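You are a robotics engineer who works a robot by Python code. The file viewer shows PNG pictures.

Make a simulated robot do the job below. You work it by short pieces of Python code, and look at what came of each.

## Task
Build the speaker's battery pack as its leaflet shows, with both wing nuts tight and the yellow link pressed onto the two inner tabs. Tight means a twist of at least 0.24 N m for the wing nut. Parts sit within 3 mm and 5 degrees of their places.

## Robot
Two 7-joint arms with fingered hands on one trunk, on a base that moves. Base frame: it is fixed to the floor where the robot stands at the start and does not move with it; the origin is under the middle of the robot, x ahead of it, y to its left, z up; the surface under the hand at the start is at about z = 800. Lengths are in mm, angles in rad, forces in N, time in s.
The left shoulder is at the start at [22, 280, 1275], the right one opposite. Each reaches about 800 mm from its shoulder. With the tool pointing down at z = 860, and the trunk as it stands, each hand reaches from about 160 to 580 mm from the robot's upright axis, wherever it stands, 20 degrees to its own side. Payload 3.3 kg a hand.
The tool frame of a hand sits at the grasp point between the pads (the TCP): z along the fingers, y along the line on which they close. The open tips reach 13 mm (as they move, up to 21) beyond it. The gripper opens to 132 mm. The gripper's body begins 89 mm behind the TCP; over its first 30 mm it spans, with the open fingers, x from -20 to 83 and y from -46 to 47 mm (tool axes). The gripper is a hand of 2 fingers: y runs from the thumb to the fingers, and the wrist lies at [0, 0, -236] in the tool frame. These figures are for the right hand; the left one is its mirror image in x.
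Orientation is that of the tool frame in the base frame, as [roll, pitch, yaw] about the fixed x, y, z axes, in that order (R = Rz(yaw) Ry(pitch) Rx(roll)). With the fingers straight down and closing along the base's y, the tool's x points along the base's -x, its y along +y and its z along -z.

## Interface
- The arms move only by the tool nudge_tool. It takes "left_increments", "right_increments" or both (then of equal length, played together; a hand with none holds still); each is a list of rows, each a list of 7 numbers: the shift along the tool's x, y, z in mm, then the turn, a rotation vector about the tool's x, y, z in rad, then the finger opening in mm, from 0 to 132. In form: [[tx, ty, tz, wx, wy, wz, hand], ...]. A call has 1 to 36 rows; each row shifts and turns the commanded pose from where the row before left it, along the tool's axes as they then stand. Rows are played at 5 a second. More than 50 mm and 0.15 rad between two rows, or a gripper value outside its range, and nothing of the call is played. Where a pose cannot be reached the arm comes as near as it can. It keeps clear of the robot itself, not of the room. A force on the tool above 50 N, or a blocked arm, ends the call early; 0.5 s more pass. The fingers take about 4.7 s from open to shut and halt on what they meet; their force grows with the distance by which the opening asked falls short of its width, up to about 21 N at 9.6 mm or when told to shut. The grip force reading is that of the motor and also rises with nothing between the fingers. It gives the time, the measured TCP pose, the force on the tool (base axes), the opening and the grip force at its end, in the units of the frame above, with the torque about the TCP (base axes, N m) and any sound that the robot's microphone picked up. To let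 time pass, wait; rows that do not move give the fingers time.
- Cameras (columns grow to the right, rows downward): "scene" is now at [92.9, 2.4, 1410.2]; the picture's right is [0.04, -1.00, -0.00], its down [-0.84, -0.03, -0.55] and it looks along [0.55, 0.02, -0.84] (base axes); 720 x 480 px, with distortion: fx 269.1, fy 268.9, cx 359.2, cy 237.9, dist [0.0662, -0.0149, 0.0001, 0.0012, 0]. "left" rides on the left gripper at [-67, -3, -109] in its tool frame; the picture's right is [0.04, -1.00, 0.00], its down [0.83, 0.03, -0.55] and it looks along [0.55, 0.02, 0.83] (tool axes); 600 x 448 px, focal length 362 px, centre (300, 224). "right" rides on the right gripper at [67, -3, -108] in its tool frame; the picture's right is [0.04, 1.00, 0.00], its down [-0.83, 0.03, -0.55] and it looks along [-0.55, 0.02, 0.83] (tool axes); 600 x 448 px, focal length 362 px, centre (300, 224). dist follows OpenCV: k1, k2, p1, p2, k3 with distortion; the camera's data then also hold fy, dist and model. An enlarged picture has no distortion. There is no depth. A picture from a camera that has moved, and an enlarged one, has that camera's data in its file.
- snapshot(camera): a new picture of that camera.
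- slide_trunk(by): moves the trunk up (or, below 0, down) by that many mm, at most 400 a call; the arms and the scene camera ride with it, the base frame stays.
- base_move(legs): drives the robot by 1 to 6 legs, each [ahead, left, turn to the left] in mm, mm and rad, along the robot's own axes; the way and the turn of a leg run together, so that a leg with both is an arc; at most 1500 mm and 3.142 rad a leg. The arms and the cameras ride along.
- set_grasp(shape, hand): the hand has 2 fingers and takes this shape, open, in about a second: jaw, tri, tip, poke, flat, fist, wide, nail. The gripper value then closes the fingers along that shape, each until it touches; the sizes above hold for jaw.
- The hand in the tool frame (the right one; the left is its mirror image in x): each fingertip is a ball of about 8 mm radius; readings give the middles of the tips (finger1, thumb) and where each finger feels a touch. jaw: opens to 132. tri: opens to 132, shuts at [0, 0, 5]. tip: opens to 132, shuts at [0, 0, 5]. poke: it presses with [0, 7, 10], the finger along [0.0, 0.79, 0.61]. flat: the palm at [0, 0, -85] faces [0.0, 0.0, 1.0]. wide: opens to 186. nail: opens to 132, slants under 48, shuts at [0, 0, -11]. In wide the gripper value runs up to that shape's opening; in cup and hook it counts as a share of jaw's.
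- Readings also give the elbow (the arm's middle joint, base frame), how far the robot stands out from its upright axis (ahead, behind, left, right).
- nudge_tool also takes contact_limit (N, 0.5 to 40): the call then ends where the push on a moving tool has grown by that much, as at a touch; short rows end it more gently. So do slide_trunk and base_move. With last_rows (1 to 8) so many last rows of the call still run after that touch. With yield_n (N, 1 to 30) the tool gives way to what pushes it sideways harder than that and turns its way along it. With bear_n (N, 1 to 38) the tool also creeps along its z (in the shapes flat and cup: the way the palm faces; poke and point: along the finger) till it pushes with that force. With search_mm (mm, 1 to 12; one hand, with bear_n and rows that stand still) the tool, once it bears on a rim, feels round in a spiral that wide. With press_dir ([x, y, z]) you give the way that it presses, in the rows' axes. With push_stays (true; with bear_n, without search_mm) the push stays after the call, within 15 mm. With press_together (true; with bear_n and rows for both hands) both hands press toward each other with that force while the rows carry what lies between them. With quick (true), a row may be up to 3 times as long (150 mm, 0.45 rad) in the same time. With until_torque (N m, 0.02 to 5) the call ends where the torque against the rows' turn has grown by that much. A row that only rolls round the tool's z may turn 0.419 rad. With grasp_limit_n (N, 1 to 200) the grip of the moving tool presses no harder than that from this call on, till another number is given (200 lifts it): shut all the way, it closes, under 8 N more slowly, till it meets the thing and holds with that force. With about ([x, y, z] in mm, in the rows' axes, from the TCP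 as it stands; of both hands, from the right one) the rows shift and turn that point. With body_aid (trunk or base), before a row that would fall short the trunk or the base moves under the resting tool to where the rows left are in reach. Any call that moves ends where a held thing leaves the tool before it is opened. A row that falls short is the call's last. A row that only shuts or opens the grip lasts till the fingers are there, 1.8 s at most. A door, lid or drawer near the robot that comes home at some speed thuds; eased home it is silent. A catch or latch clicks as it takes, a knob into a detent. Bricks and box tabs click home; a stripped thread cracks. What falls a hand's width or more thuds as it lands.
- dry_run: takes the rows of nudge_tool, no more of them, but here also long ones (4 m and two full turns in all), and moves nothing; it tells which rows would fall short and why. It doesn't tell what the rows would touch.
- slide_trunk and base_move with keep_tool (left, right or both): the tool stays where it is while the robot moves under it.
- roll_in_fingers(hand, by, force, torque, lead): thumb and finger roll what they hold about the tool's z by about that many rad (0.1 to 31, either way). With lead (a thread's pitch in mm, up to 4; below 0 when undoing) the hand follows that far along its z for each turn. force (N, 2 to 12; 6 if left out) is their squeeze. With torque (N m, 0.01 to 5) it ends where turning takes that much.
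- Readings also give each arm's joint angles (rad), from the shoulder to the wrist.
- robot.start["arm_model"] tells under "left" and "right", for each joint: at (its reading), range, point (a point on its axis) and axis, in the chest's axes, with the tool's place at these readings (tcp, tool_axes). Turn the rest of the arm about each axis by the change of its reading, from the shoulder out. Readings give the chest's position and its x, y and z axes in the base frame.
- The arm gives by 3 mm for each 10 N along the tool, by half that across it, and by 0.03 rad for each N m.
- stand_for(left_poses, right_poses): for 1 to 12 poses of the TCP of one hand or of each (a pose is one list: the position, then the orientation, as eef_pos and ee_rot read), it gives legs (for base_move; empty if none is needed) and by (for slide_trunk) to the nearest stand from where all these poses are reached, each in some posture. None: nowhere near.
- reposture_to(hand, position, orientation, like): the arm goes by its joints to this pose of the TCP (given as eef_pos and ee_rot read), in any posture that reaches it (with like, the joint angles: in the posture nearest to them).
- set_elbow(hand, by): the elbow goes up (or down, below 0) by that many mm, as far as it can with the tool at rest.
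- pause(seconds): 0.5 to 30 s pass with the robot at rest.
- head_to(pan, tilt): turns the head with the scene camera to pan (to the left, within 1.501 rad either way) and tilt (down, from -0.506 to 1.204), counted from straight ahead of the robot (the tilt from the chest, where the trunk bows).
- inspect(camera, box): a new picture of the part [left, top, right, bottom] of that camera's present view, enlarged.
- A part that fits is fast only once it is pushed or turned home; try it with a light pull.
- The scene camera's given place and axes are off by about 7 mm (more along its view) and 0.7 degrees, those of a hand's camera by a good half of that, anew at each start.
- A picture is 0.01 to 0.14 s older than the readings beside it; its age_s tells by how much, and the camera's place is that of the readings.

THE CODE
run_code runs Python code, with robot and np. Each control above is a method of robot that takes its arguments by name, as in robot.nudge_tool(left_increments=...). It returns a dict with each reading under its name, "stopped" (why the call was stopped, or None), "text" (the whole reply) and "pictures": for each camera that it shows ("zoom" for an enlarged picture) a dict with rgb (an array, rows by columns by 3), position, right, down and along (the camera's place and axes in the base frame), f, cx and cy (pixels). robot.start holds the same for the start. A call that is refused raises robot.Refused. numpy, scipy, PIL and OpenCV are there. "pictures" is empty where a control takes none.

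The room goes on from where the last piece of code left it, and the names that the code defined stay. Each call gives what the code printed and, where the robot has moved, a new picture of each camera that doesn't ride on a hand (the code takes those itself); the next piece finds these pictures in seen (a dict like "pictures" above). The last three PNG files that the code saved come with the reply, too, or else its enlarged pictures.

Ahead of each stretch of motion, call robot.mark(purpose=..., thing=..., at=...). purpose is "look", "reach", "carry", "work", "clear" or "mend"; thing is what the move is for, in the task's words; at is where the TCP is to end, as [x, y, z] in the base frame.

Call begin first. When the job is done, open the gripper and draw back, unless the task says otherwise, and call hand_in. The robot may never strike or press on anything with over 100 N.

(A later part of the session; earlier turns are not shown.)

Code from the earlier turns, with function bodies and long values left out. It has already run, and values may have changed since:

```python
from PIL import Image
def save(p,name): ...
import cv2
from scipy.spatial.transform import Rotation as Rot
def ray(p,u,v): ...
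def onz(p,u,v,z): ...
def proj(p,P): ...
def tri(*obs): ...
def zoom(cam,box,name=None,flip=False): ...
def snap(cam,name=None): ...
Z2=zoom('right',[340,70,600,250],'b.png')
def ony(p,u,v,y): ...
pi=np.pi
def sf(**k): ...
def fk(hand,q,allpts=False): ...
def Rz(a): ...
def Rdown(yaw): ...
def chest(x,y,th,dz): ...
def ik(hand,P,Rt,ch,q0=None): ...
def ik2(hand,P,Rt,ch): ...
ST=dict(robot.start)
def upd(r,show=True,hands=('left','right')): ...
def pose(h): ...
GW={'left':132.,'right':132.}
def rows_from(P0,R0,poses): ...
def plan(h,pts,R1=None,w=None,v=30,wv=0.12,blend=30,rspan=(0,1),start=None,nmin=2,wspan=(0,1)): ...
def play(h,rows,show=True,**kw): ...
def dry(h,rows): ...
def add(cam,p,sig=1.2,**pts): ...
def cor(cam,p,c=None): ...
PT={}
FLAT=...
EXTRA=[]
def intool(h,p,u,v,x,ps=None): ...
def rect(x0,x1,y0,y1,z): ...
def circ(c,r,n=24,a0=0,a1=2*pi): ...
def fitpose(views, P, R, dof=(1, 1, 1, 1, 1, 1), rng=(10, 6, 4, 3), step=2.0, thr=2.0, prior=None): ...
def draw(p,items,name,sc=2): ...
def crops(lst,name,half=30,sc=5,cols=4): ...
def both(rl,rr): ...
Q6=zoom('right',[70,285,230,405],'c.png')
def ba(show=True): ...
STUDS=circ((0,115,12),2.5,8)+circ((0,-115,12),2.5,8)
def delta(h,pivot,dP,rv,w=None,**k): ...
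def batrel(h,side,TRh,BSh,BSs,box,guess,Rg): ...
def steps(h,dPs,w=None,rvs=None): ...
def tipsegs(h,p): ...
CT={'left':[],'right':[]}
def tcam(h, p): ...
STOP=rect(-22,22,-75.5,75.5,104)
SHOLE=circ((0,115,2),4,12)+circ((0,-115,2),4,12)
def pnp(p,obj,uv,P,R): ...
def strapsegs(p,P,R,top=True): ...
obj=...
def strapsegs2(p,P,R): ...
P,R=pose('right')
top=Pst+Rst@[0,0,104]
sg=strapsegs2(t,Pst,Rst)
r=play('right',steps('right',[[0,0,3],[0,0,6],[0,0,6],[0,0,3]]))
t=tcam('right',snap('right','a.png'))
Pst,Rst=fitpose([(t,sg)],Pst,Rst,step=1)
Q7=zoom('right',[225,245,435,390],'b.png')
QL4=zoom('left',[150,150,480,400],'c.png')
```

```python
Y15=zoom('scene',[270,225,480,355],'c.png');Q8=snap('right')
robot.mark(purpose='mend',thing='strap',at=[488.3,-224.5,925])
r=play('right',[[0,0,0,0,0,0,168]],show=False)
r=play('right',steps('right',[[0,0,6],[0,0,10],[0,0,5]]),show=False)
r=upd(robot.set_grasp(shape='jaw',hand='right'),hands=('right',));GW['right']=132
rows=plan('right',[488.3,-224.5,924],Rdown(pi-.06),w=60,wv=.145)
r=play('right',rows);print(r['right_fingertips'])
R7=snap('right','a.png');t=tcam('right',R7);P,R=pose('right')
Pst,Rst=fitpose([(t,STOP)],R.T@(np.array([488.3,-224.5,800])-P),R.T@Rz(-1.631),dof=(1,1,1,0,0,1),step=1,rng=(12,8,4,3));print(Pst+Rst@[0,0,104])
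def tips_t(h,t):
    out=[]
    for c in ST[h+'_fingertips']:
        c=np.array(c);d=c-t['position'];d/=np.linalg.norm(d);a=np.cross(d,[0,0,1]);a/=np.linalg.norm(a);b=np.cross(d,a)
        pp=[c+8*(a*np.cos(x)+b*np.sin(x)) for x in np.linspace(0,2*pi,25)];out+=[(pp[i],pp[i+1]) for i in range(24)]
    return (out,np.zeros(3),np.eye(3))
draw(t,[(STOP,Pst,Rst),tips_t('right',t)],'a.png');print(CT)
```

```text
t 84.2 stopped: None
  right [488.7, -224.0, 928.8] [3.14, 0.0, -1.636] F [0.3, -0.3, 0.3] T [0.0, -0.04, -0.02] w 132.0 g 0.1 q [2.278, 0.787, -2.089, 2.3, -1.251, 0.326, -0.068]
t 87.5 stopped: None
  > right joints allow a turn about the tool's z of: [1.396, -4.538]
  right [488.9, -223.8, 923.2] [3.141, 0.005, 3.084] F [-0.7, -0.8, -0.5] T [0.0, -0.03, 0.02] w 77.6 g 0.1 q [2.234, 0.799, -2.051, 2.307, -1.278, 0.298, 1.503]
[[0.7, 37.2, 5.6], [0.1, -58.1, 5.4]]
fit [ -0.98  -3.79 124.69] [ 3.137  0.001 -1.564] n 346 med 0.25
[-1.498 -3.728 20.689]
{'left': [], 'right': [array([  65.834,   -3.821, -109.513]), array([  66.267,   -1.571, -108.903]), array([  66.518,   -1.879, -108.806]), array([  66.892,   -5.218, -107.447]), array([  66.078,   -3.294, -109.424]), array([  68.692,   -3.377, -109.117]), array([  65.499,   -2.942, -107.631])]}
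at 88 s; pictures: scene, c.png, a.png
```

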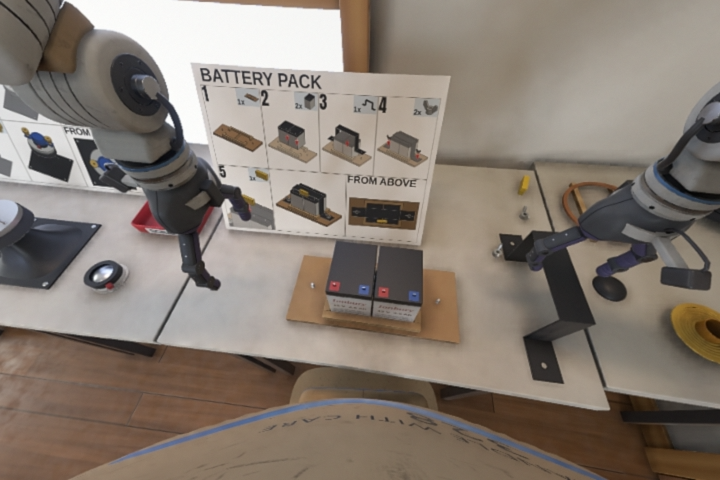

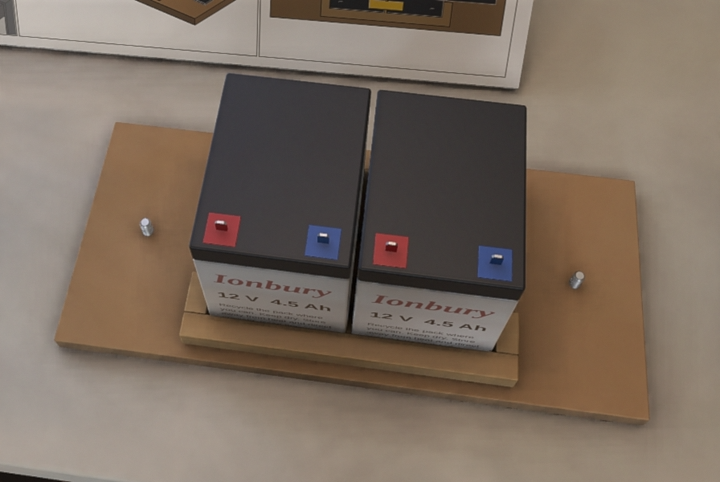

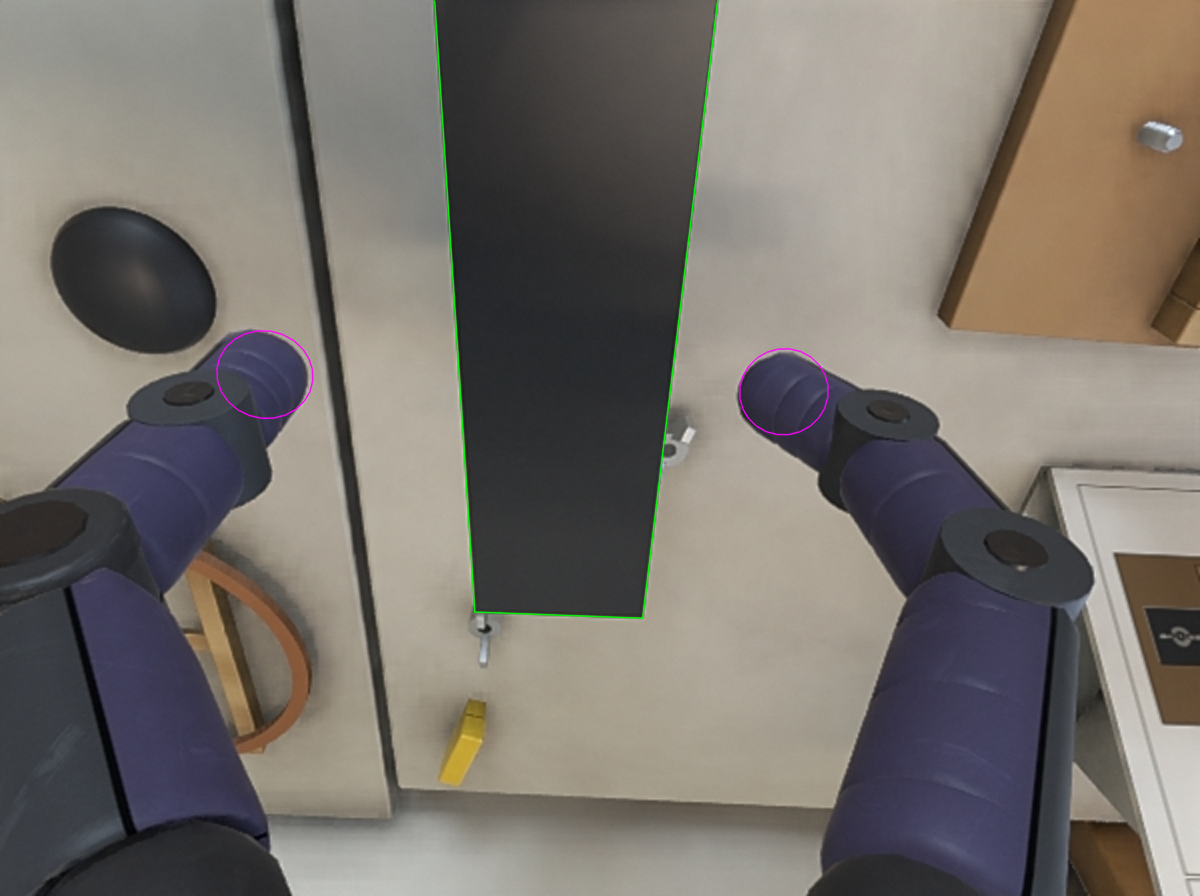

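```python
add('scene',Y15,studR2=(580,274.5),studL2=(144,222),bFL2=(115,122),bFR2=(635,180),bNR2=(649,417),bNL2=(55,342))
add('right',Q7,studR2=(290,237),bFR2=(64,103),bNR2=(534,130))
add('left',QL4,studL2=(294,177),bNL2=(142,101),bFL2=(445,92))
add('right',R7,.6,studR2=(587.3,68.7),bFR2=(476,164.3))
FLAT.append(['studR2','studL2','studL','studR']);FLAT.append(['bFL2','bFR2','bNR2','bNL2','bFL','bNR'])
ba(show=['studL2','studR2','nut1','nut2','bFR2','bNR2','bFL2','bNL2'])
for p,uv in((Q7,(290,237)),(R7,(587.3,68.7)),(Q6,(274.5,309.5)),(Z2,(121.5,218.5))): print(onz(cor('right',p),*uv,PT['studR2'][2]))
p=snap('right','a.png')
```

```text
scene [ 3.267 -6.6    7.732] [-0.236 -0.405  0.441] +- [1.326 1.305 1.284] [0.114 0.118 0.095]
left [-2.317  0.379 -1.644] [-0.046 -0.155 -0.202] +- [1.192 1.171 1.277] [0.184 0.193 0.151]
right [ 3.435  3.25  -2.603] [-0.31   0.023 -0.099] +- [0.671 0.857 1.118] [0.108 0.096 0.096]
bFL2 [558.2 196.7 809.1] [0.9 0.9 1.2]
bFR2 [ 529.9 -102.   809.2] [0.6 0.7 1.2]
bNL2 [428.7 209.  808.9] [0.9 1.  1.2]
bNR2 [400.8 -89.2 809.2] [0.8 0.8 1.2]
nut1 [ 578.1 -194.7  807.7] [0.6 0.5 1.1]
nut2 [ 675.5 -274.5  807.6] [0.6 0.7 1.1]
studL2 [490.1 169.  821.4] [0.9 0.9 1.2]
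studR2 [468.2 -61.2 821.3] [0.7 0.8 1.2]
rms 0.45446571831313315 []
[468.396 -59.85  821.29 ]
[467.651 -61.803 821.29 ]
[469.574 -60.558 821.29 ]
[468.638 -62.579 821.29 ]
at 88 s; pictures: a.png
```

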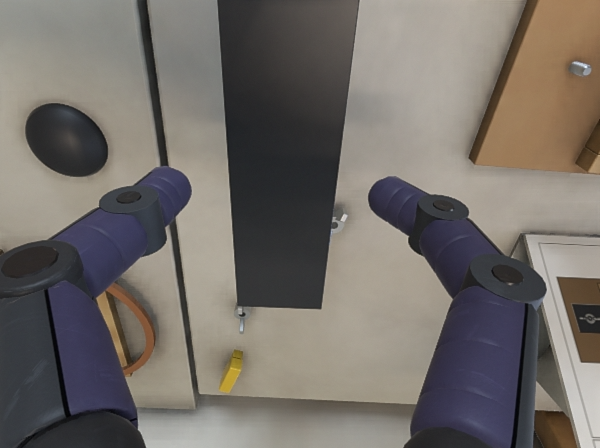

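```python
robot.mark(purpose='reach',thing='strap',at=[488.5,-227,908])
r=play('right',[[0,-1,3,0,0,0,57],[0,-1.5,6,0,0,0,54],[0,-.8,4.5,0,0,0,51],[0,0,1.7,0,0,0,51],[0,0,0,0,0,0,51]],grasp_limit_n=200);print(r['right_fingertips'])
def straptop():
    global Pst,Rst
    t=tcam('right',snap('right'))
    Pst,Rst=fitpose([(t,STOP)],Pst,Rst,step=1,rng=(12,8,4,3));print('top in tool',Pst+Rst@[0,0,104])
    draw(t,[(STOP,Pst,Rst),tips_t('right',t)],'a.png',1)
Pst=Pst+[0,3.3,-15.2];straptop()
zoom('scene',[490,200,680,400],'b.png');
```

```text
t 89.0 stopped: None
  > right joints allow a turn about the tool's z of: [1.396, -4.363]
  right [489.7, -227.5, 907.4] [3.139, 0.005, 3.085] F [0.4, 0.3, 0.0] T [0.0, -0.03, -0.02] w 51.6 g 0.0 q [2.194, 0.813, -2.068, 2.306, -1.267, 0.246, 1.485]
[[-0.6, 33.2, 5.2], [0.3, -33.7, 4.5]]
fit [ -0.89   0.97 109.92] [ 3.127  0.001 -1.562] n 344 med 0.25
top in tool [-2.456  1.048  5.935]
at 89 s; pictures: scene, a.png, b.png
```

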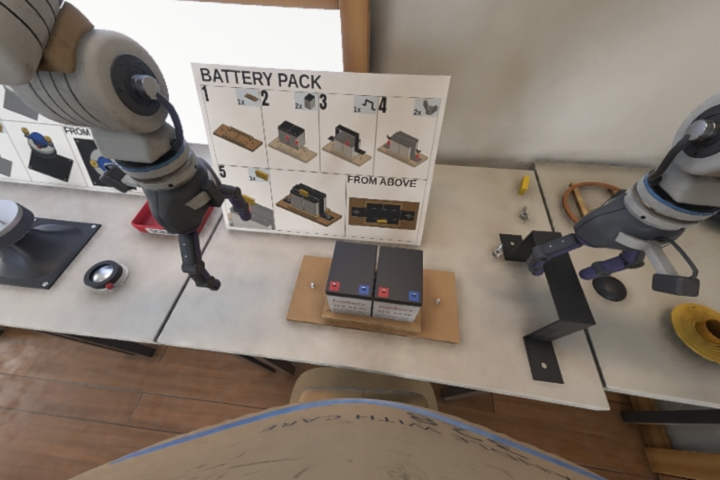

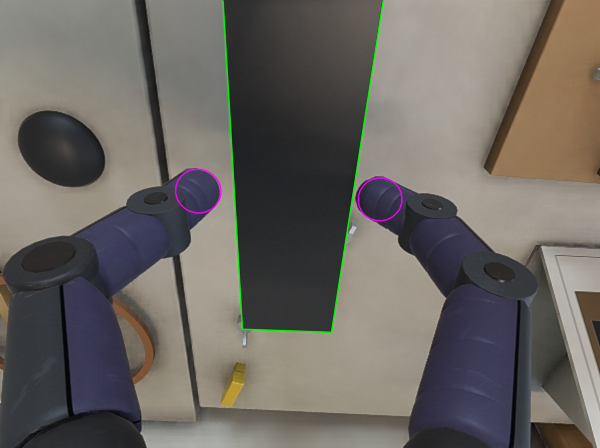

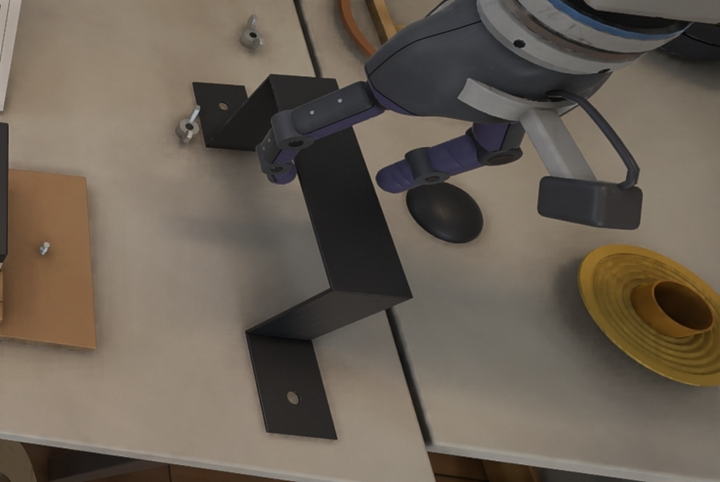

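```python
r=play('right',[[0,1.6,0,0,0,0,51],[0,0,0,0,0,0,40],[0,0,0,0,0,0,40]],grasp_limit_n=5);print(r['right_fingertips'])
Pst=Pst+[0,-1.6,0];straptop()
```

```text
t 90.3 stopped: None
  > left_mean force: [-0.17, -0.01, 0.15]
  > right_mean force: [0.4, -0.13, -0.12]
  > right_touch: [[0.1, 22.2, 4.8], [0.5, -22.2, 5.0]]
  > right joints allow a turn about the tool's z of: [1.396, -4.363]
  right [489.0, -226.5, 907.0] [3.139, 0.005, 3.085] F [0.0, -0.1, 0.7] T [0.03, -0.04, 0.0] w 40.2 g 1.7 q [2.192, 0.808, -2.066, 2.307, -1.265, 0.246, 1.491]
[[0.5, 29.2, 4.5], [0.4, -27.4, 5.2]]
fit [ -0.86  -1.05 110.  ] [ 3.126  0.003 -1.562] n 334 med 0.24
top in tool [-2.487 -0.792  6.017]
at 90 s; pictures: scene, a.png
```

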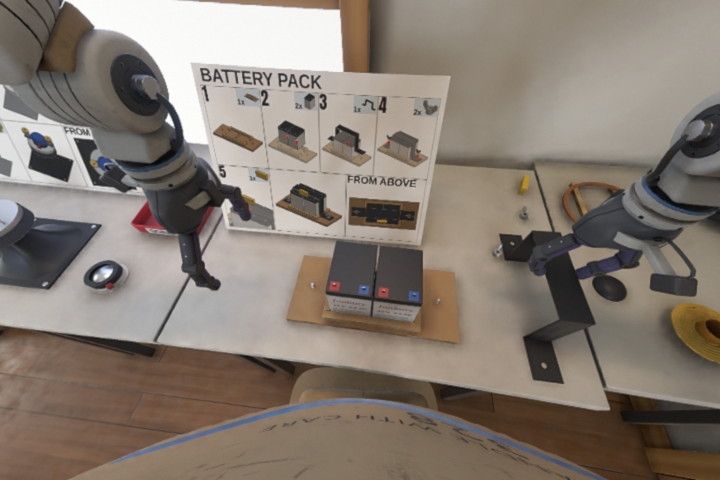

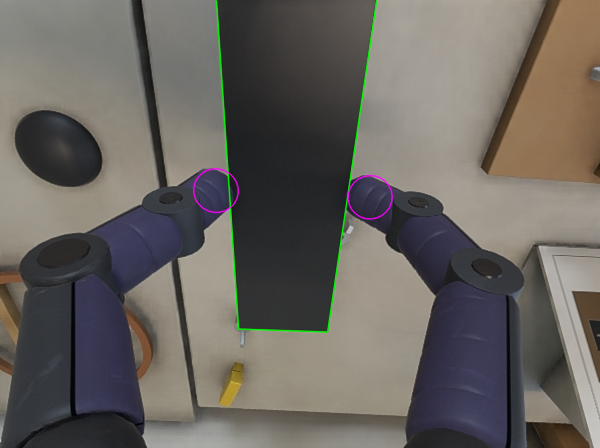

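```python
r=play('right',[[0,0,0,0,0,0,35],[0,0,0,0,0,0,35]],grasp_limit_n=5);print(r['right_fingertips'])
tz=np.array(r['right_touch'])[:,2]
if len(tz)==2 and np.abs(tz-5).max()<2.5 and r['right_finger_force']>3:
    robot.mark(purpose='carry',thing='strap',at=[480,53,1030])
    r=play('right',steps('right',[[0,0,3],[0,-1,7],[0,-2,10],[0,-1,7],[0,0,3]]));print(r['right_fingertips'])
straptop()
```

```text
t 90.8 stopped: None
  > left_mean force: [0.2, -0.2, 0.36]
  > right_mean force: [0.15, -0.12, 0.32]
  > right_touch: [[0.2, 22.5, 5.4], [0.4, -21.9, 4.9]]
  > right joints allow a turn about the tool's z of: [1.396, -4.363]
  right [489.0, -226.6, 906.9] [3.139, 0.005, 3.085] F [-0.7, 0.1, 0.1] T [-0.02, 0.01, -0.02] w 40.5 g 4.3 q [2.192, 0.808, -2.066, 2.307, -1.265, 0.246, 1.491]
[[0.1, 27.7, 4.8], [0.4, -27.4, 5.2]]
t 92.0 stopped: stopped in row 5 (right hand): the held thing left the tool; the commanded pose is now the measured one
  > right joints allow a turn about the tool's z of: [1.396, -4.363]
  > stopped in row 5 (right hand): the held thing left the tool; the commanded pose is now the measured one
  right [489.4, -230.8, 935.1] [3.141, 0.007, 3.086] F [0.5, -0.6, 0.5] T [0.0, -0.01, 0.01] w 34.2 g 0.0 q [2.293, 0.822, -2.065, 2.307, -1.288, 0.346, 1.475]
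[[-0.5, 24.9, 4.1], [0.0, -25.9, 5.1]]
numpy/_core/fromnumeric.py:3860: RuntimeWarning: Mean of empty slice.
  return _methods._mean(a, axis=axis, dtype=dtype,
numpy/_core/_methods.py:144: RuntimeWarning: invalid value encountered in scalar divide
  ret = ret.dtype.type(ret / rcount)
fit [109.86 -83.5   14.88] [-1.806  0.14  -0.339] n 0 med nan
top in tool [140.3    13.002  -9.141]
at 92 s; pictures: scene, a.png
```

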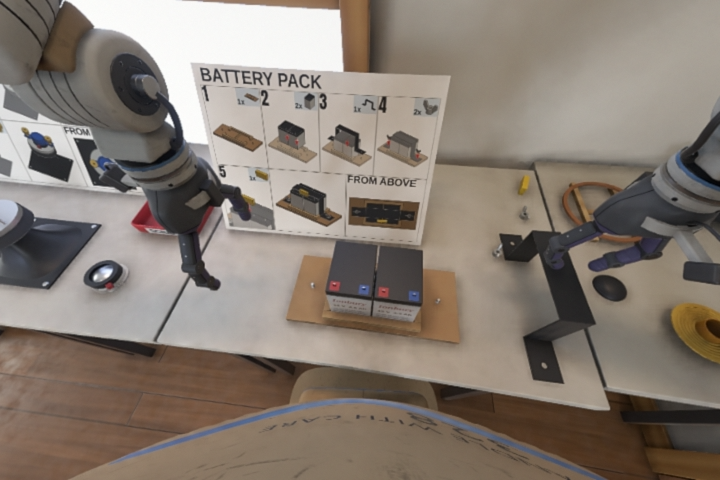

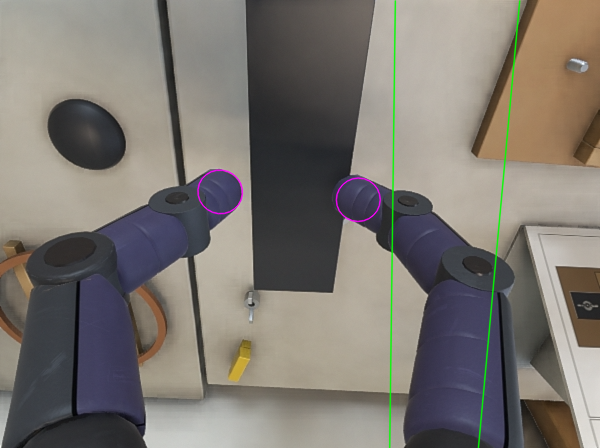

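```python
old=np.asarray(Image.open('b.png')).astype(int)
Y16=zoom('scene',[490,200,680,400]);q=cor('scene',Y16)
Ps2,Rs2=np.array([488.3,-226,800.]),Rz(-1.629);sg=strapsegs(q,Ps2,Rs2)
Ps3,Rs3=fitpose([(q,sg)],Ps2,Rs2,dof=(1,1,0,0,0,1),rng=(6,3,2),step=1)
new=np.asarray(Y16['rgb']).astype(int)
a=np.dstack([old.mean(2),new.mean(2),new.mean(2)]).astype(np.uint8)
Image.fromarray(cv2.resize(a,None,fx=2,fy=2)).save('a.png');print(r['text'])
```

```text
fit [ 488.78 -224.43  800.  ] [ 0.     0.    -1.634] n 538 med 0.49
t: 92.0
left_eef_pos: [499.0, 275.3, 940.2]
left_ee_rot: [-3.141, 0.0, -1.666]
left_contact_force: [0.0, -0.2, 0.1]
left_ft_torque: [0.02, 0.02, -0.01]
left_gripper_width: 105.7
left_finger_force: 0.1
left_shape: jaw
left_fingertips: [[-0.2, 59.9, 5.1], [-0.2, -60.3, 4.2]]
left_joint angles: [2.192, 0.518, -1.909, 2.215, -1.237, 0.375, 0.012]
left_elbow: [441.9, 468.3, 1296.8]
right_eef_pos: [489.4, -230.8, 935.1]
right_ee_rot: [3.141, 0.007, 3.086]
right_contact_force: [0.5, -0.6, 0.5]
right_ft_torque: [0.0, -0.01, 0.01]
right_gripper_width: 34.2
right_finger_force: 0.0
right_shape: jaw
right_fingertips: [[-0.5, 24.9, 4.1], [0.0, -25.9, 5.1]]
right_joint angles: [2.293, 0.822, -2.065, 2.307, -1.288, 0.346, 1.475]
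right_elbow: [385.9, -407.6, 1279.9]
right joints allow a turn about the tool's z of: [1.396, -4.363]
trunk travel left (down, up): [-436.0, 325.0]
robot x, y, heading: [184.1, 68.5, -0.006]
stands out: [393.0, 307.0, 466.0, 547.0]
chest position: [194.8, 68.2, 1155.2]
chest axes: [[0.9991, -0.004, -0.0412], [0.0041, 1.0, 0.0005], [0.0411, -0.0006, 0.9992]]
head pan, tilt: [0.042, 0.99]
stopped in row 5 (right hand): the held thing left the tool; the commanded pose is now the measured one
at 92 s; pictures: a.png
```

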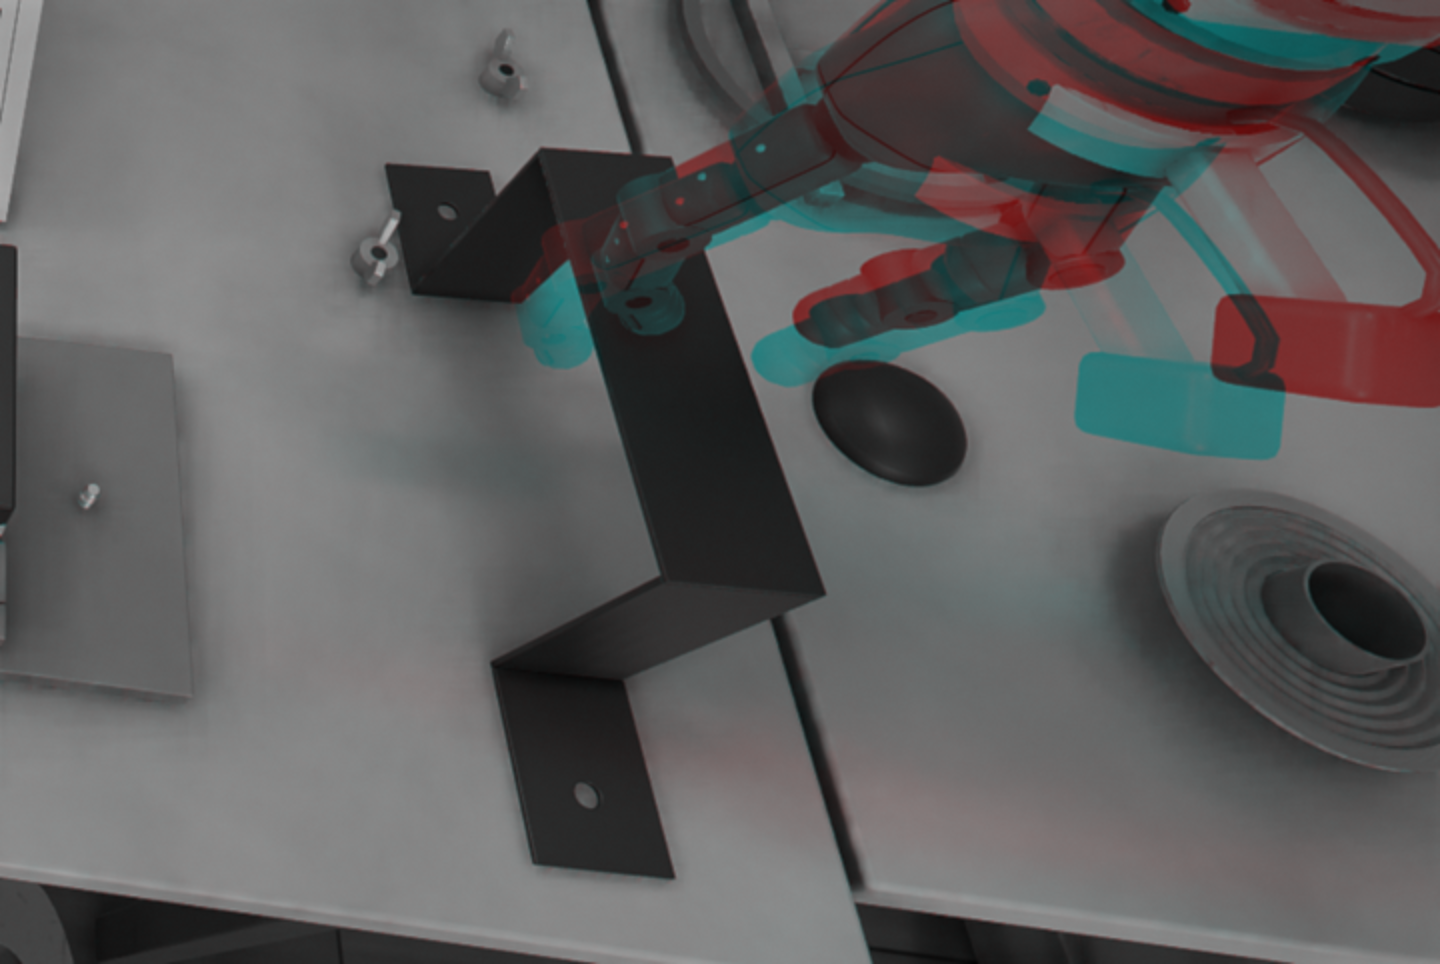

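```python
robot.mark(purpose='mend',thing='strap',at=[489.2,-226.4,898])
P,R=pose('right')
rows=[[0,0,0,0,0,0,56]]+plan('right',[[489.2,-226.5,922],[489.2,-226.5,897.5]],v=10,blend=10)
for x in rows: x[6]=56
r=play('right',rows,grasp_limit_n=200)
r=play('right',[[0,0,0,0,0,0,38],[0,0,0,0,0,0,38]]);print(r['right_fingertips'])
Pst=np.array([-1,-1,100.5]);Rst=Rot.from_euler('xyz',[3.13,0,-1.562]).as_matrix();straptop()
```

```text
t 94.4 stopped: None
  > right joints allow a turn about the tool's z of: [1.396, -4.538]
  right [488.3, -225.6, 897.6] [3.138, 0.006, 3.085] F [-0.7, 0.3, 0.0] T [-0.01, 0.02, -0.01] w 55.6 g 0.1 q [2.173, 0.801, -2.091, 2.309, -1.243, 0.211, 1.494]
t 95.6 stopped: None
  > left_mean force: [-0.3, -0.01, -0.14]
  > right_mean force: [0.03, -0.07, 0.09]
  > right joints allow a turn about the tool's z of: [1.396, -4.538]
  right [488.4, -225.6, 897.7] [3.138, 0.006, 3.085] F [-0.2, -0.7, 0.2] T [0.0, -0.02, 0.03] w 38.1 g 0.2 q [2.173, 0.801, -2.091, 2.309, -1.243, 0.211, 1.494]
[[-0.3, 25.3, 4.2], [-0.1, -28.3, 4.1]]
fit [-1.79 -1.34 99.5 ] [ 3.128  0.003 -1.562] n 345 med 0.24
top in tool [-3.243 -1.052 -4.488]
at 96 s; pictures: scene, a.png
```

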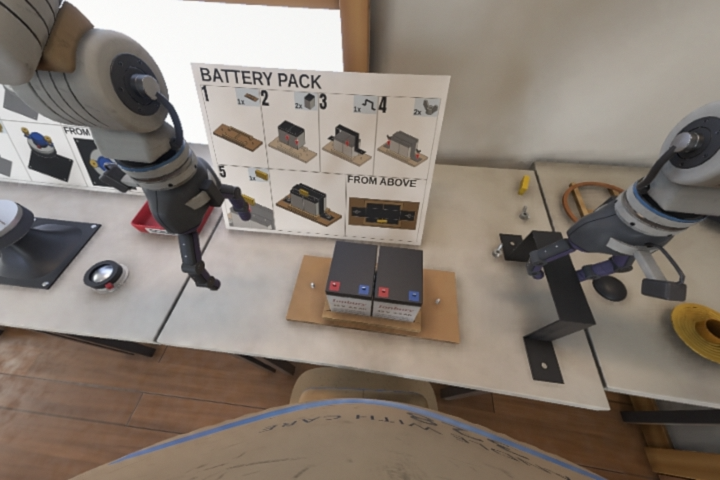

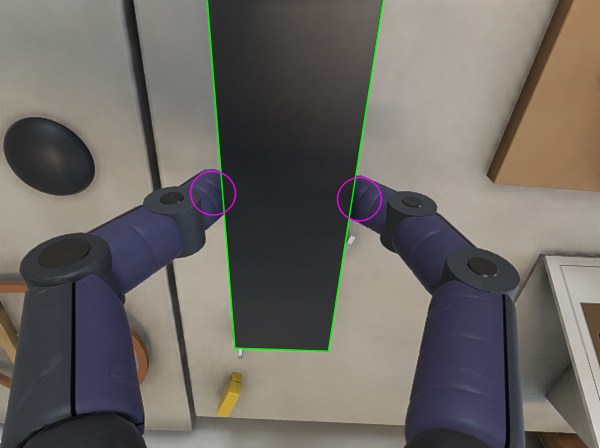

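```python
robot.mark(purpose='carry',thing='strap',at=[480,53,1030])
r=play('right',steps('right',[[0,0,1.5],[0,0,2.5],[0,0,3],[0,0,3],[0,0,3],[0,0,2],[0,0,0],[0,0,0]]));print(r['right_fingertips'])
Pst=Pst+[0,0,3];straptop();zoom('scene',[490,200,680,400],'b.png');
```

```text
t 97.7 stopped: None
  > left_mean force: [-0.08, -0.06, -0.09]
  > right_mean force: [-0.27, 0.8, 3.65]
  > right_touch: [[0.1, 21.7, 9.7], [-1.1, -21.9, 9.6]]
  > right joints allow a turn about the tool's z of: [1.396, -4.538]
  right [488.8, -224.9, 914.8] [3.138, 0.006, 3.085] F [-0.8, 0.2, 4.1] T [-0.05, 0.03, -0.01] w 37.1 g 1.6 q [2.218, 0.81, -2.066, 2.313, -1.267, 0.271, 1.496]
[[-0.3, 25.3, 4.2], [0.0, -26.7, 4.4]]
fit [ -2.11  -1.23 116.76] [ 3.124  0.002 -1.561] n 331 med 0.23
top in tool [-3.896 -1.081 12.778]
at 98 s; pictures: scene, a.png, b.png
```

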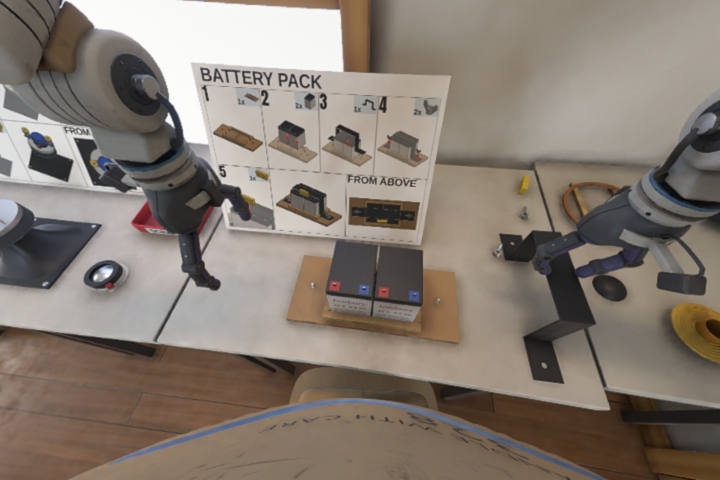

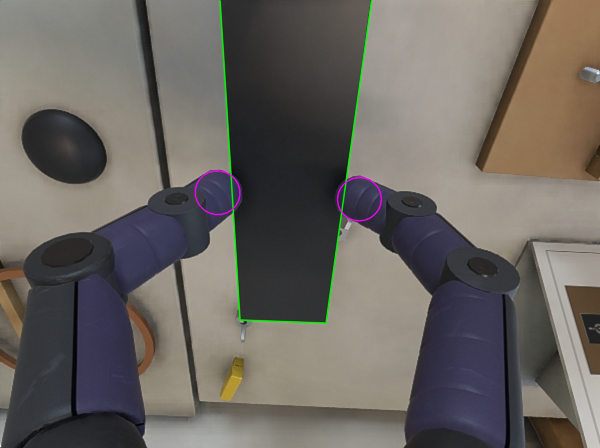

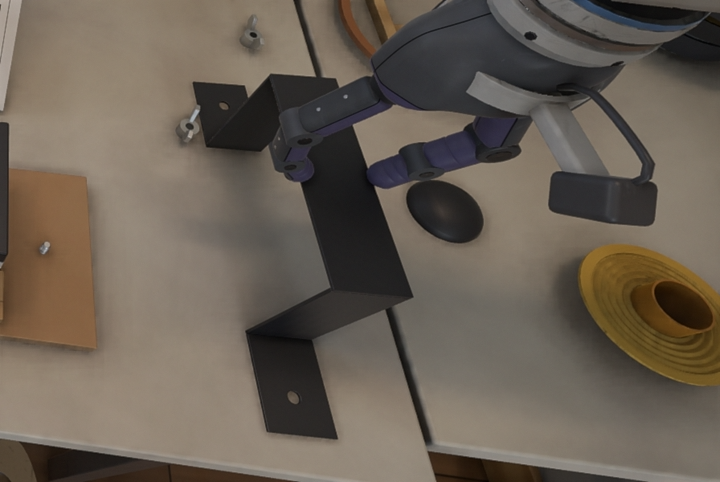

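```python
robot.mark(purpose='mend',thing='strap',at=[488.6,-225.5,891])
rows=[[0,0,0,0,0,0,52]]+steps('right',[[0,0,-4],[0,0,-8],[0,0,-7],[0,0,-3]],w=52)+[[0,0,0,0,0,0,27]]*2
r=play('right',rows);print(r['right_fingertips'])
Pst=np.array([-1.5,-1,92.5]);straptop()
robot.mark(purpose='carry',thing='strap',at=[480,53,1030])
r=play('right',steps('right',[[0,0,2],[0,0,3],[0,0,3],[0,0,2],[0,0,0],[0,0,0]]));print(r['right_fingertips'])
snap('right','c.png');zoom('scene',[490,200,680,400],'b.png');
```

```text
t 102.0 stopped: None
  > left_mean force: [0.23, 0.01, -0.1]
  > right_mean force: [0.05, -0.1, -1.55]
  > right joints allow a turn about the tool's z of: [1.396, -4.363]
  right [487.6, -226.0, 889.2] [3.138, 0.006, 3.085] F [-1.0, -0.2, 0.2] T [0.0, 0.03, -0.03] w 26.9 g 0.0 q [2.145, 0.806, -2.087, 2.307, -1.243, 0.185, 1.491]
[[0.2, 24.4, 5.5], [-0.6, -24.3, 5.5]]
fit [-2.45  1.57 92.67] [ 3.127  0.001 -1.564] n 344 med 0.25
top in tool [ -3.93    1.667 -11.32 ]
t 103.7 stopped: None
  > left_mean force: [0.03, -0.03, 0.37]
  > right_mean force: [0.12, 0.48, -3.72]
  > right_touch: [[0.4, 24.8, -5.7], [-0.2, -18.6, -3.7]]
  > right joints allow a turn about the tool's z of: [1.396, -4.363]
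  right [487.6, -226.7, 899.3] [3.14, 0.006, 3.085] F [-1.0, 0.3, -4.2] T [0.0, 0.02, 0.0] w 27.9 g 0.0 q [2.169, 0.806, -2.072, 2.311, -1.257, 0.216, 1.496]
[[0.6, 22.9, 5.8], [0.1, -22.7, 4.8]]
at 104 s; pictures: scene, a.png, c.png, b.png
```

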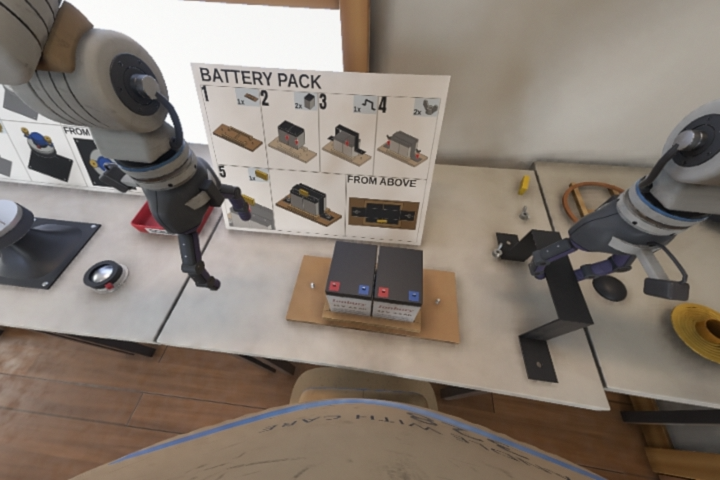

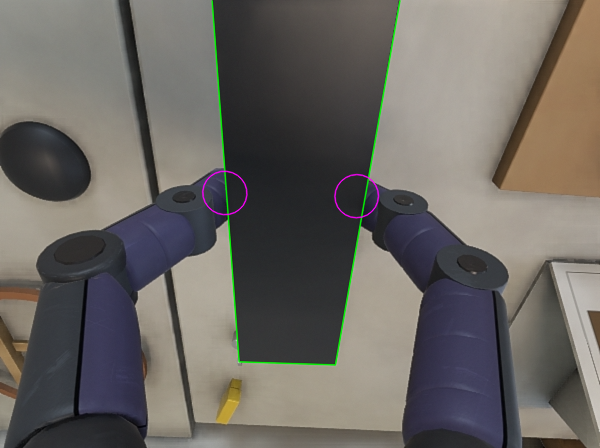

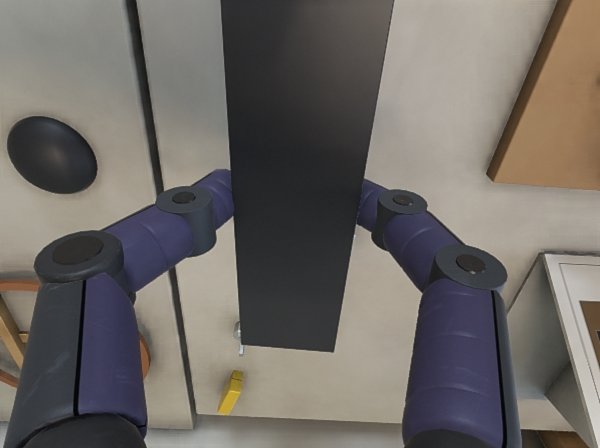

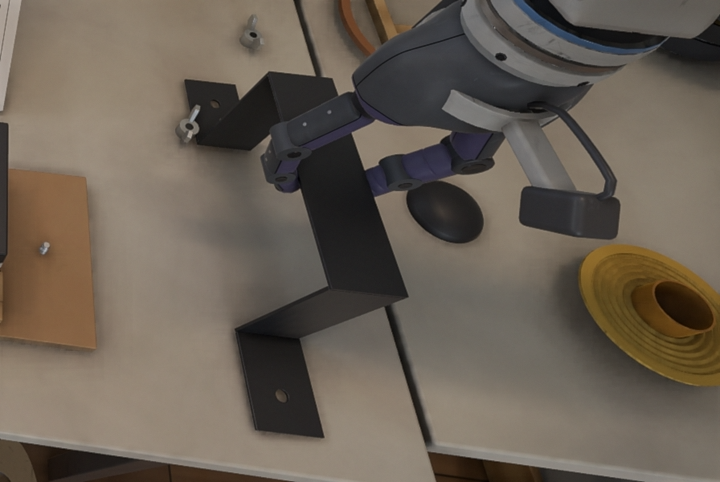

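```python
q=cor('scene',zoom('scene',[490,200,680,400]))
uv=np.array([(184,79),(236,85),(254,430),(324,437),(269,71),(334,78),(328,286),(409,297)],float)
Ps2,Rs2=pnp(q,obj,uv,Ps3,Rs3)
sg=strapsegs(q,Ps2,Rs2);Ps2,Rs2=fitpose([(q,sg)],Ps2,Rs2,rng=(3,2),step=1)
print((obj-[0,0,2])@Rs2.T+Ps2,Rot.from_matrix(Rs2@Rs3.T).as_rotvec(),Ps2+Rs2@[0,0,104])
P,R=pose('right');Pst,Rst=R.T@(Ps2-P),R.T@Rs2;straptop()
zoom('scene',[480,222,550,272],'b.png');
```

```text
pnp rms 0.8315000541994184
fit [ 490.08 -217.8   798.96] [ 0.005  0.059 -1.633] n 490 med 0.25
[[ 628.679 -204.484  800.945]
 [ 625.943 -248.324  798.373]
 [ 354.222 -187.273  799.545]
 [ 351.486 -231.113  796.973]
 [ 565.911 -206.524  902.454]
 [ 563.175 -250.363  899.881]
 [ 415.209 -197.073  901.685]
 [ 412.473 -240.913  899.113]] [ 0.058 -0.009  0.001] [ 489.174 -223.834  902.78 ]
fit [ -2.33   7.67 100.43] [ 3.126 -0.058 -1.56 ] n 346 med 0.24
top in tool [-3.847  1.649 -3.38 ]
at 104 s; pictures: a.png, b.png
```

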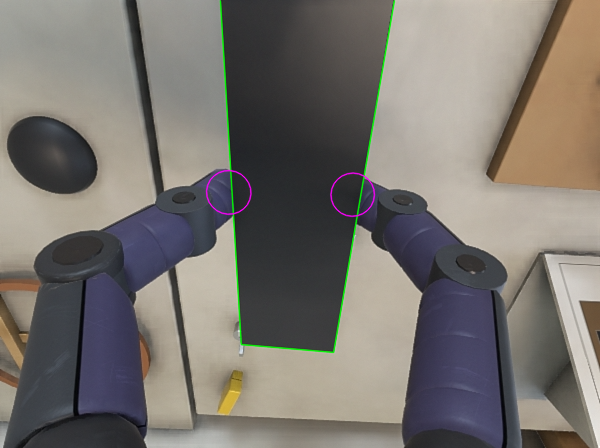

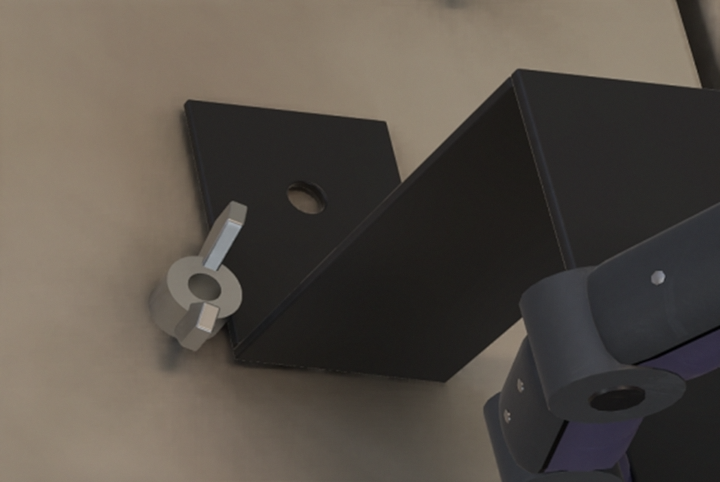

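```python
ax=Rz(-.06)@[1,0,0]
r=play('right',steps('right',[[0,-1,1.5],[0,-2.5,1.5],[0,-3,2],[0,-2,4],[0,-1,7],[0,0,9],[0,0,7],[0,0,3],[0,0,0],[0,0,0]],rvs=[-.02*ax,-.02*ax,-.018*ax]));print(r['right_fingertips'])
straptop();zoom('scene',[490,190,690,400],'b.png');
```

```text
t 105.8 stopped: None
  > left_mean force: [-0.18, -0.09, -0.02]
  > right_mean force: [0.18, -0.21, -3.58]
  > right_touch: [[0.1, 25.4, -6.7], [-0.1, -19.2, -3.1]]
  > right joints allow a turn about the tool's z of: [1.396, -4.538]
  right [489.2, -235.5, 934.7] [-3.084, 0.005, 3.086] F [0.5, 0.4, -4.3] T [-0.01, -0.02, 0.0] w 27.7 g 0.1 q [2.328, 0.757, -2.124, 2.309, -1.272, 0.342, 1.503]
[[-0.1, 21.7, 4.9], [-0.5, -21.9, 5.2]]
fit [-0.26  9.74 99.54] [ 3.106 -0.074 -1.562] n 346 med 0.24
top in tool [-3.893  1.99  -4.109]
at 106 s; pictures: scene, a.png, b.png
```

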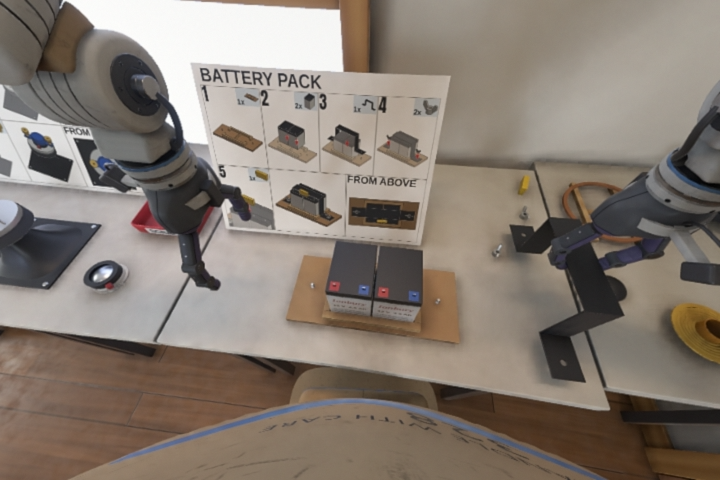

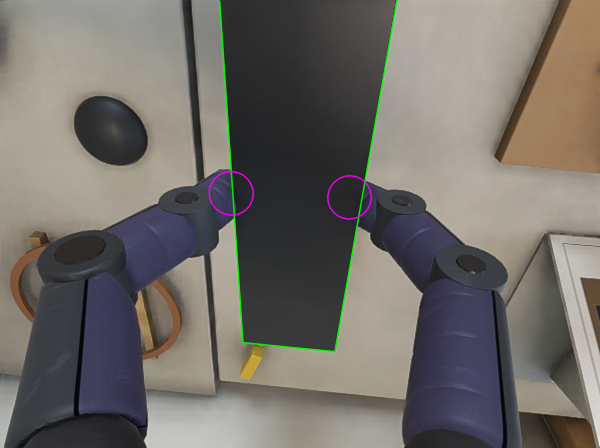

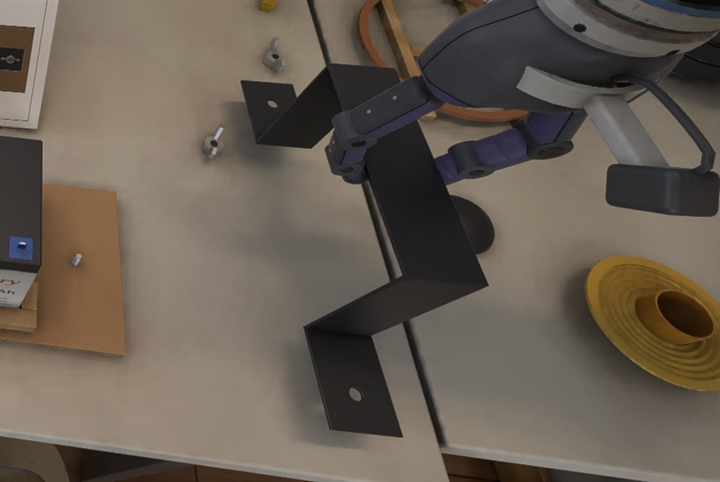

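```python
Pt=np.r_[(PT['studL2']+PT['studR2'])[:2]/2,809.1];Rt=Rz(-.0955)
P,R=pose('right')
Rg=Rz(1.537)@Rot.from_rotvec(-.012*ax).as_matrix()@R
tgt=np.array([Pt[0]+2,Pt[1],1030])
rows=plan('right',[[488,-225,1036],[tgt[0],tgt[1],1036],tgt],Rg,v=18,wv=.09,blend=55,rspan=(.1,.85))
d=dry('right',rows+[[0,0,110,0,0,0,27]])
if 'every row' in d['text']:
    r=play('right',rows+[[0,0,0,0,0,0,27]]*2);print(r['right_fingertips'])
    straptop();Y17=zoom('scene',[240,120,520,360],'b.png');QL5=snap('left','c.png')
```

```text
26 rows; dry: every row is in reach
right fingertips at the last pose, as now bent (base frame): [[467.0, 56.0, 915.0], [510.0, 52.0, 918.0]]
t 111.5 stopped: None
  > left_mean force: [0.12, -0.21, -0.3]
  > right_mean force: [-0.15, 0.06, -4.36]
  > right_touch: [[-0.1, 25.3, -6.9], [-0.1, -17.9, -3.3]]
  > right joints allow a turn about the tool's z of: [2.618, -3.84]
  right [480.2, 55.5, 1029.8] [-3.071, 0.003, -1.662] F [0.8, 0.0, -4.1] T [0.0, -0.05, 0.01] w 27.2 g 0.1 q [2.485, -0.103, -1.799, 1.777, -1.059, 0.714, 0.494]
[[-0.1, 20.7, 4.9], [-0.5, -21.9, 5.2]]
fit [ 1.81 13.14 98.61] [ 3.084 -0.104 -1.56 ] n 346 med 0.25
top in tool [-4.011  2.256 -4.651]
at 112 s; pictures: scene, a.png, b.png, c.png
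```

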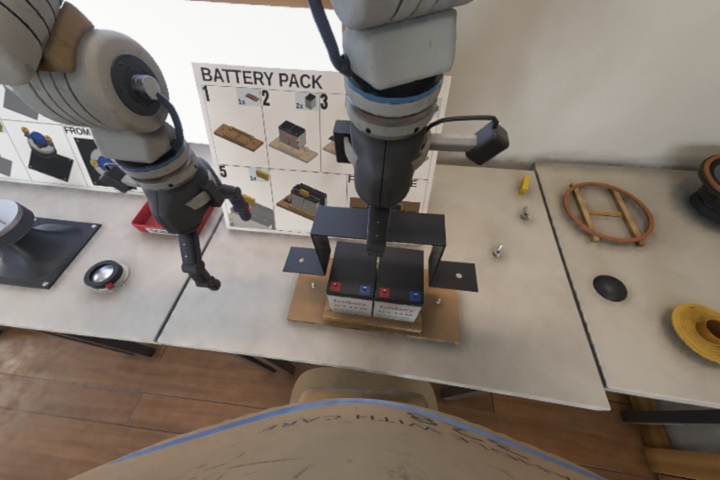

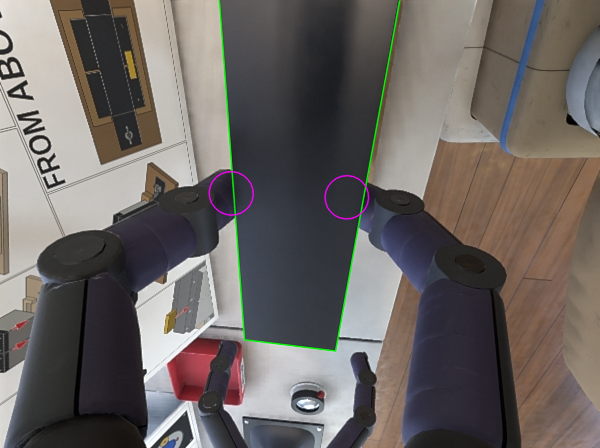

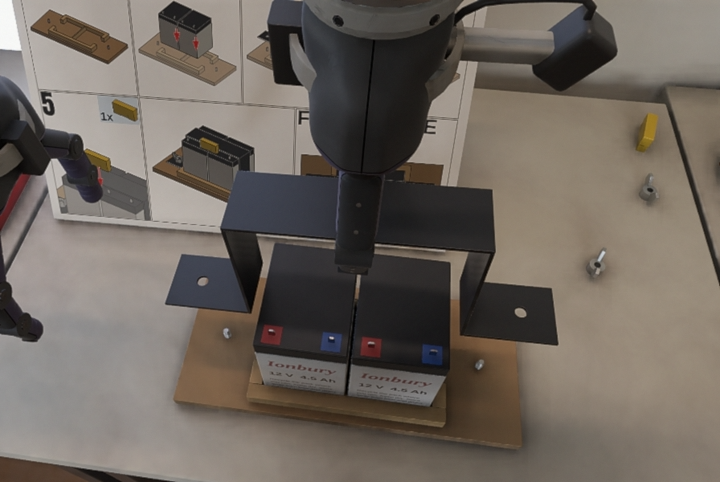

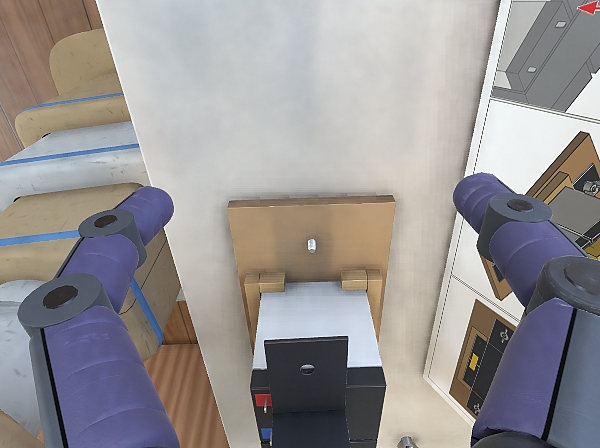

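```python
def toframe(p,P,R):
    q={k:v for k,v in p.items() if k!='_M'};q['position']=R.T@(p['position']-P)
    for k in('right','down','along'): q[k]=R.T@np.array(p[k])
    return q
TRS=[((-65,-150,0),(65,-150,0)),((-65,150,0),(65,150,0)),((65,100,0),(65,150,0)),((65,-100,0),(65,-150,0)),((-46,-72,14),(-46,72,14)),((-58,84.5,14),(-24,84.5,14)),((-58,-84.5,14),(-24,-84.5,14))]
TRL=[((65,150,0),(65,60,0)),((-65,150,0),(-65,60,0)),((-65,150,0),(65,150,0)),((-65,150,-10),(65,150,-10))]+[((s*25,72.5,14),(s*45,72.5,14)) for s in(1,-1)]
def reg(cam,box,segs):
    p=cor(cam,zoom(cam,box));P,R=fitpose([(p,segs)],Pt,Rt,dof=(1,1,0,0,0,1),rng=(6,4,2),step=1,prior=[3,3,3,.01,.01,.002])
    return toframe(p,P,R)
def strapsegsL(p):
    return [((-22,137.5,0),(22,137.5,0)),((-22,137.5,2),(-22,78,2)),((22,137.5,2),(22,78,2)),((-22,75.5,4),(-22,75.5,100)),((22,75.5,4),(22,75.5,100))]
def strapS():
    S=[((22,-73,104),(22,-25,104)),((22,73,104),(22,25,104)),((-20,75.5,104),(20,75.5,104)),((-20,-75.5,104),(20,-75.5,104))]
    for s in(1,-1): S+=[((-22,s*78,0),(-22,s*137.5,0)),((22,s*105,2),(22,s*137.5,2)),((-22,s*137.5,2),(22,s*137.5,2))]
    return S
def straprel(Pg,Rg,rng=(10,6,4,2),box=[240,160,520,360]):
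    a=reg('scene',box,TRS);b=reg('left',[190,170,430,448],TRL)
    Pn,Rn=fitpose([(a,strapS()),(b,strapsegsL(b))],Pg,Rg,rng=rng,step=1)
    print('holes',Pn+Rn@[0,115,0],Pn+Rn@[0,-115,0],'top',Pn+Rn@[0,0,104])
    I=(np.zeros(3),np.eye(3))
    draw(a,[(TRS+STUDS,*I),(strapS()+SHOLE,Pn,Rn)],'a.png');draw(b,[(TRL+STUDS,*I),(strapsegsL(b)+SHOLE,Pn,Rn)],'b.png')
    return Pn,Rn
q=cor('scene',Y17)
uv=np.array([(164,304),(181,254),(558,344),(552,288),(220,229),(239,171),(495,251),(492,190)],float)
Pg,Rg=pnp(q,obj,uv,Pt+[0,0,120],Rt)
Pn,Rn=straprel(Rt.T@(Pg-Pt),Rt.T@Rg)
```

```text
pnp rms 0.7333131285696664
fit [479.49  52.99 809.1 ] [ 0.     0.    -0.102] n 414 med 0.32
fit [480.83  53.12 809.1 ] [ 0.     0.    -0.095] n 484 med 0.48
fit [ -6.1    0.05 121.5 ] [-0.047  0.026 -0.005] n 608 med 0.54
holes [ -5.69  114.923 116.115] [  -6.507 -114.823  126.886] top [ -3.319   4.909 225.349]
at 112 s; pictures: a.png, b.png
```

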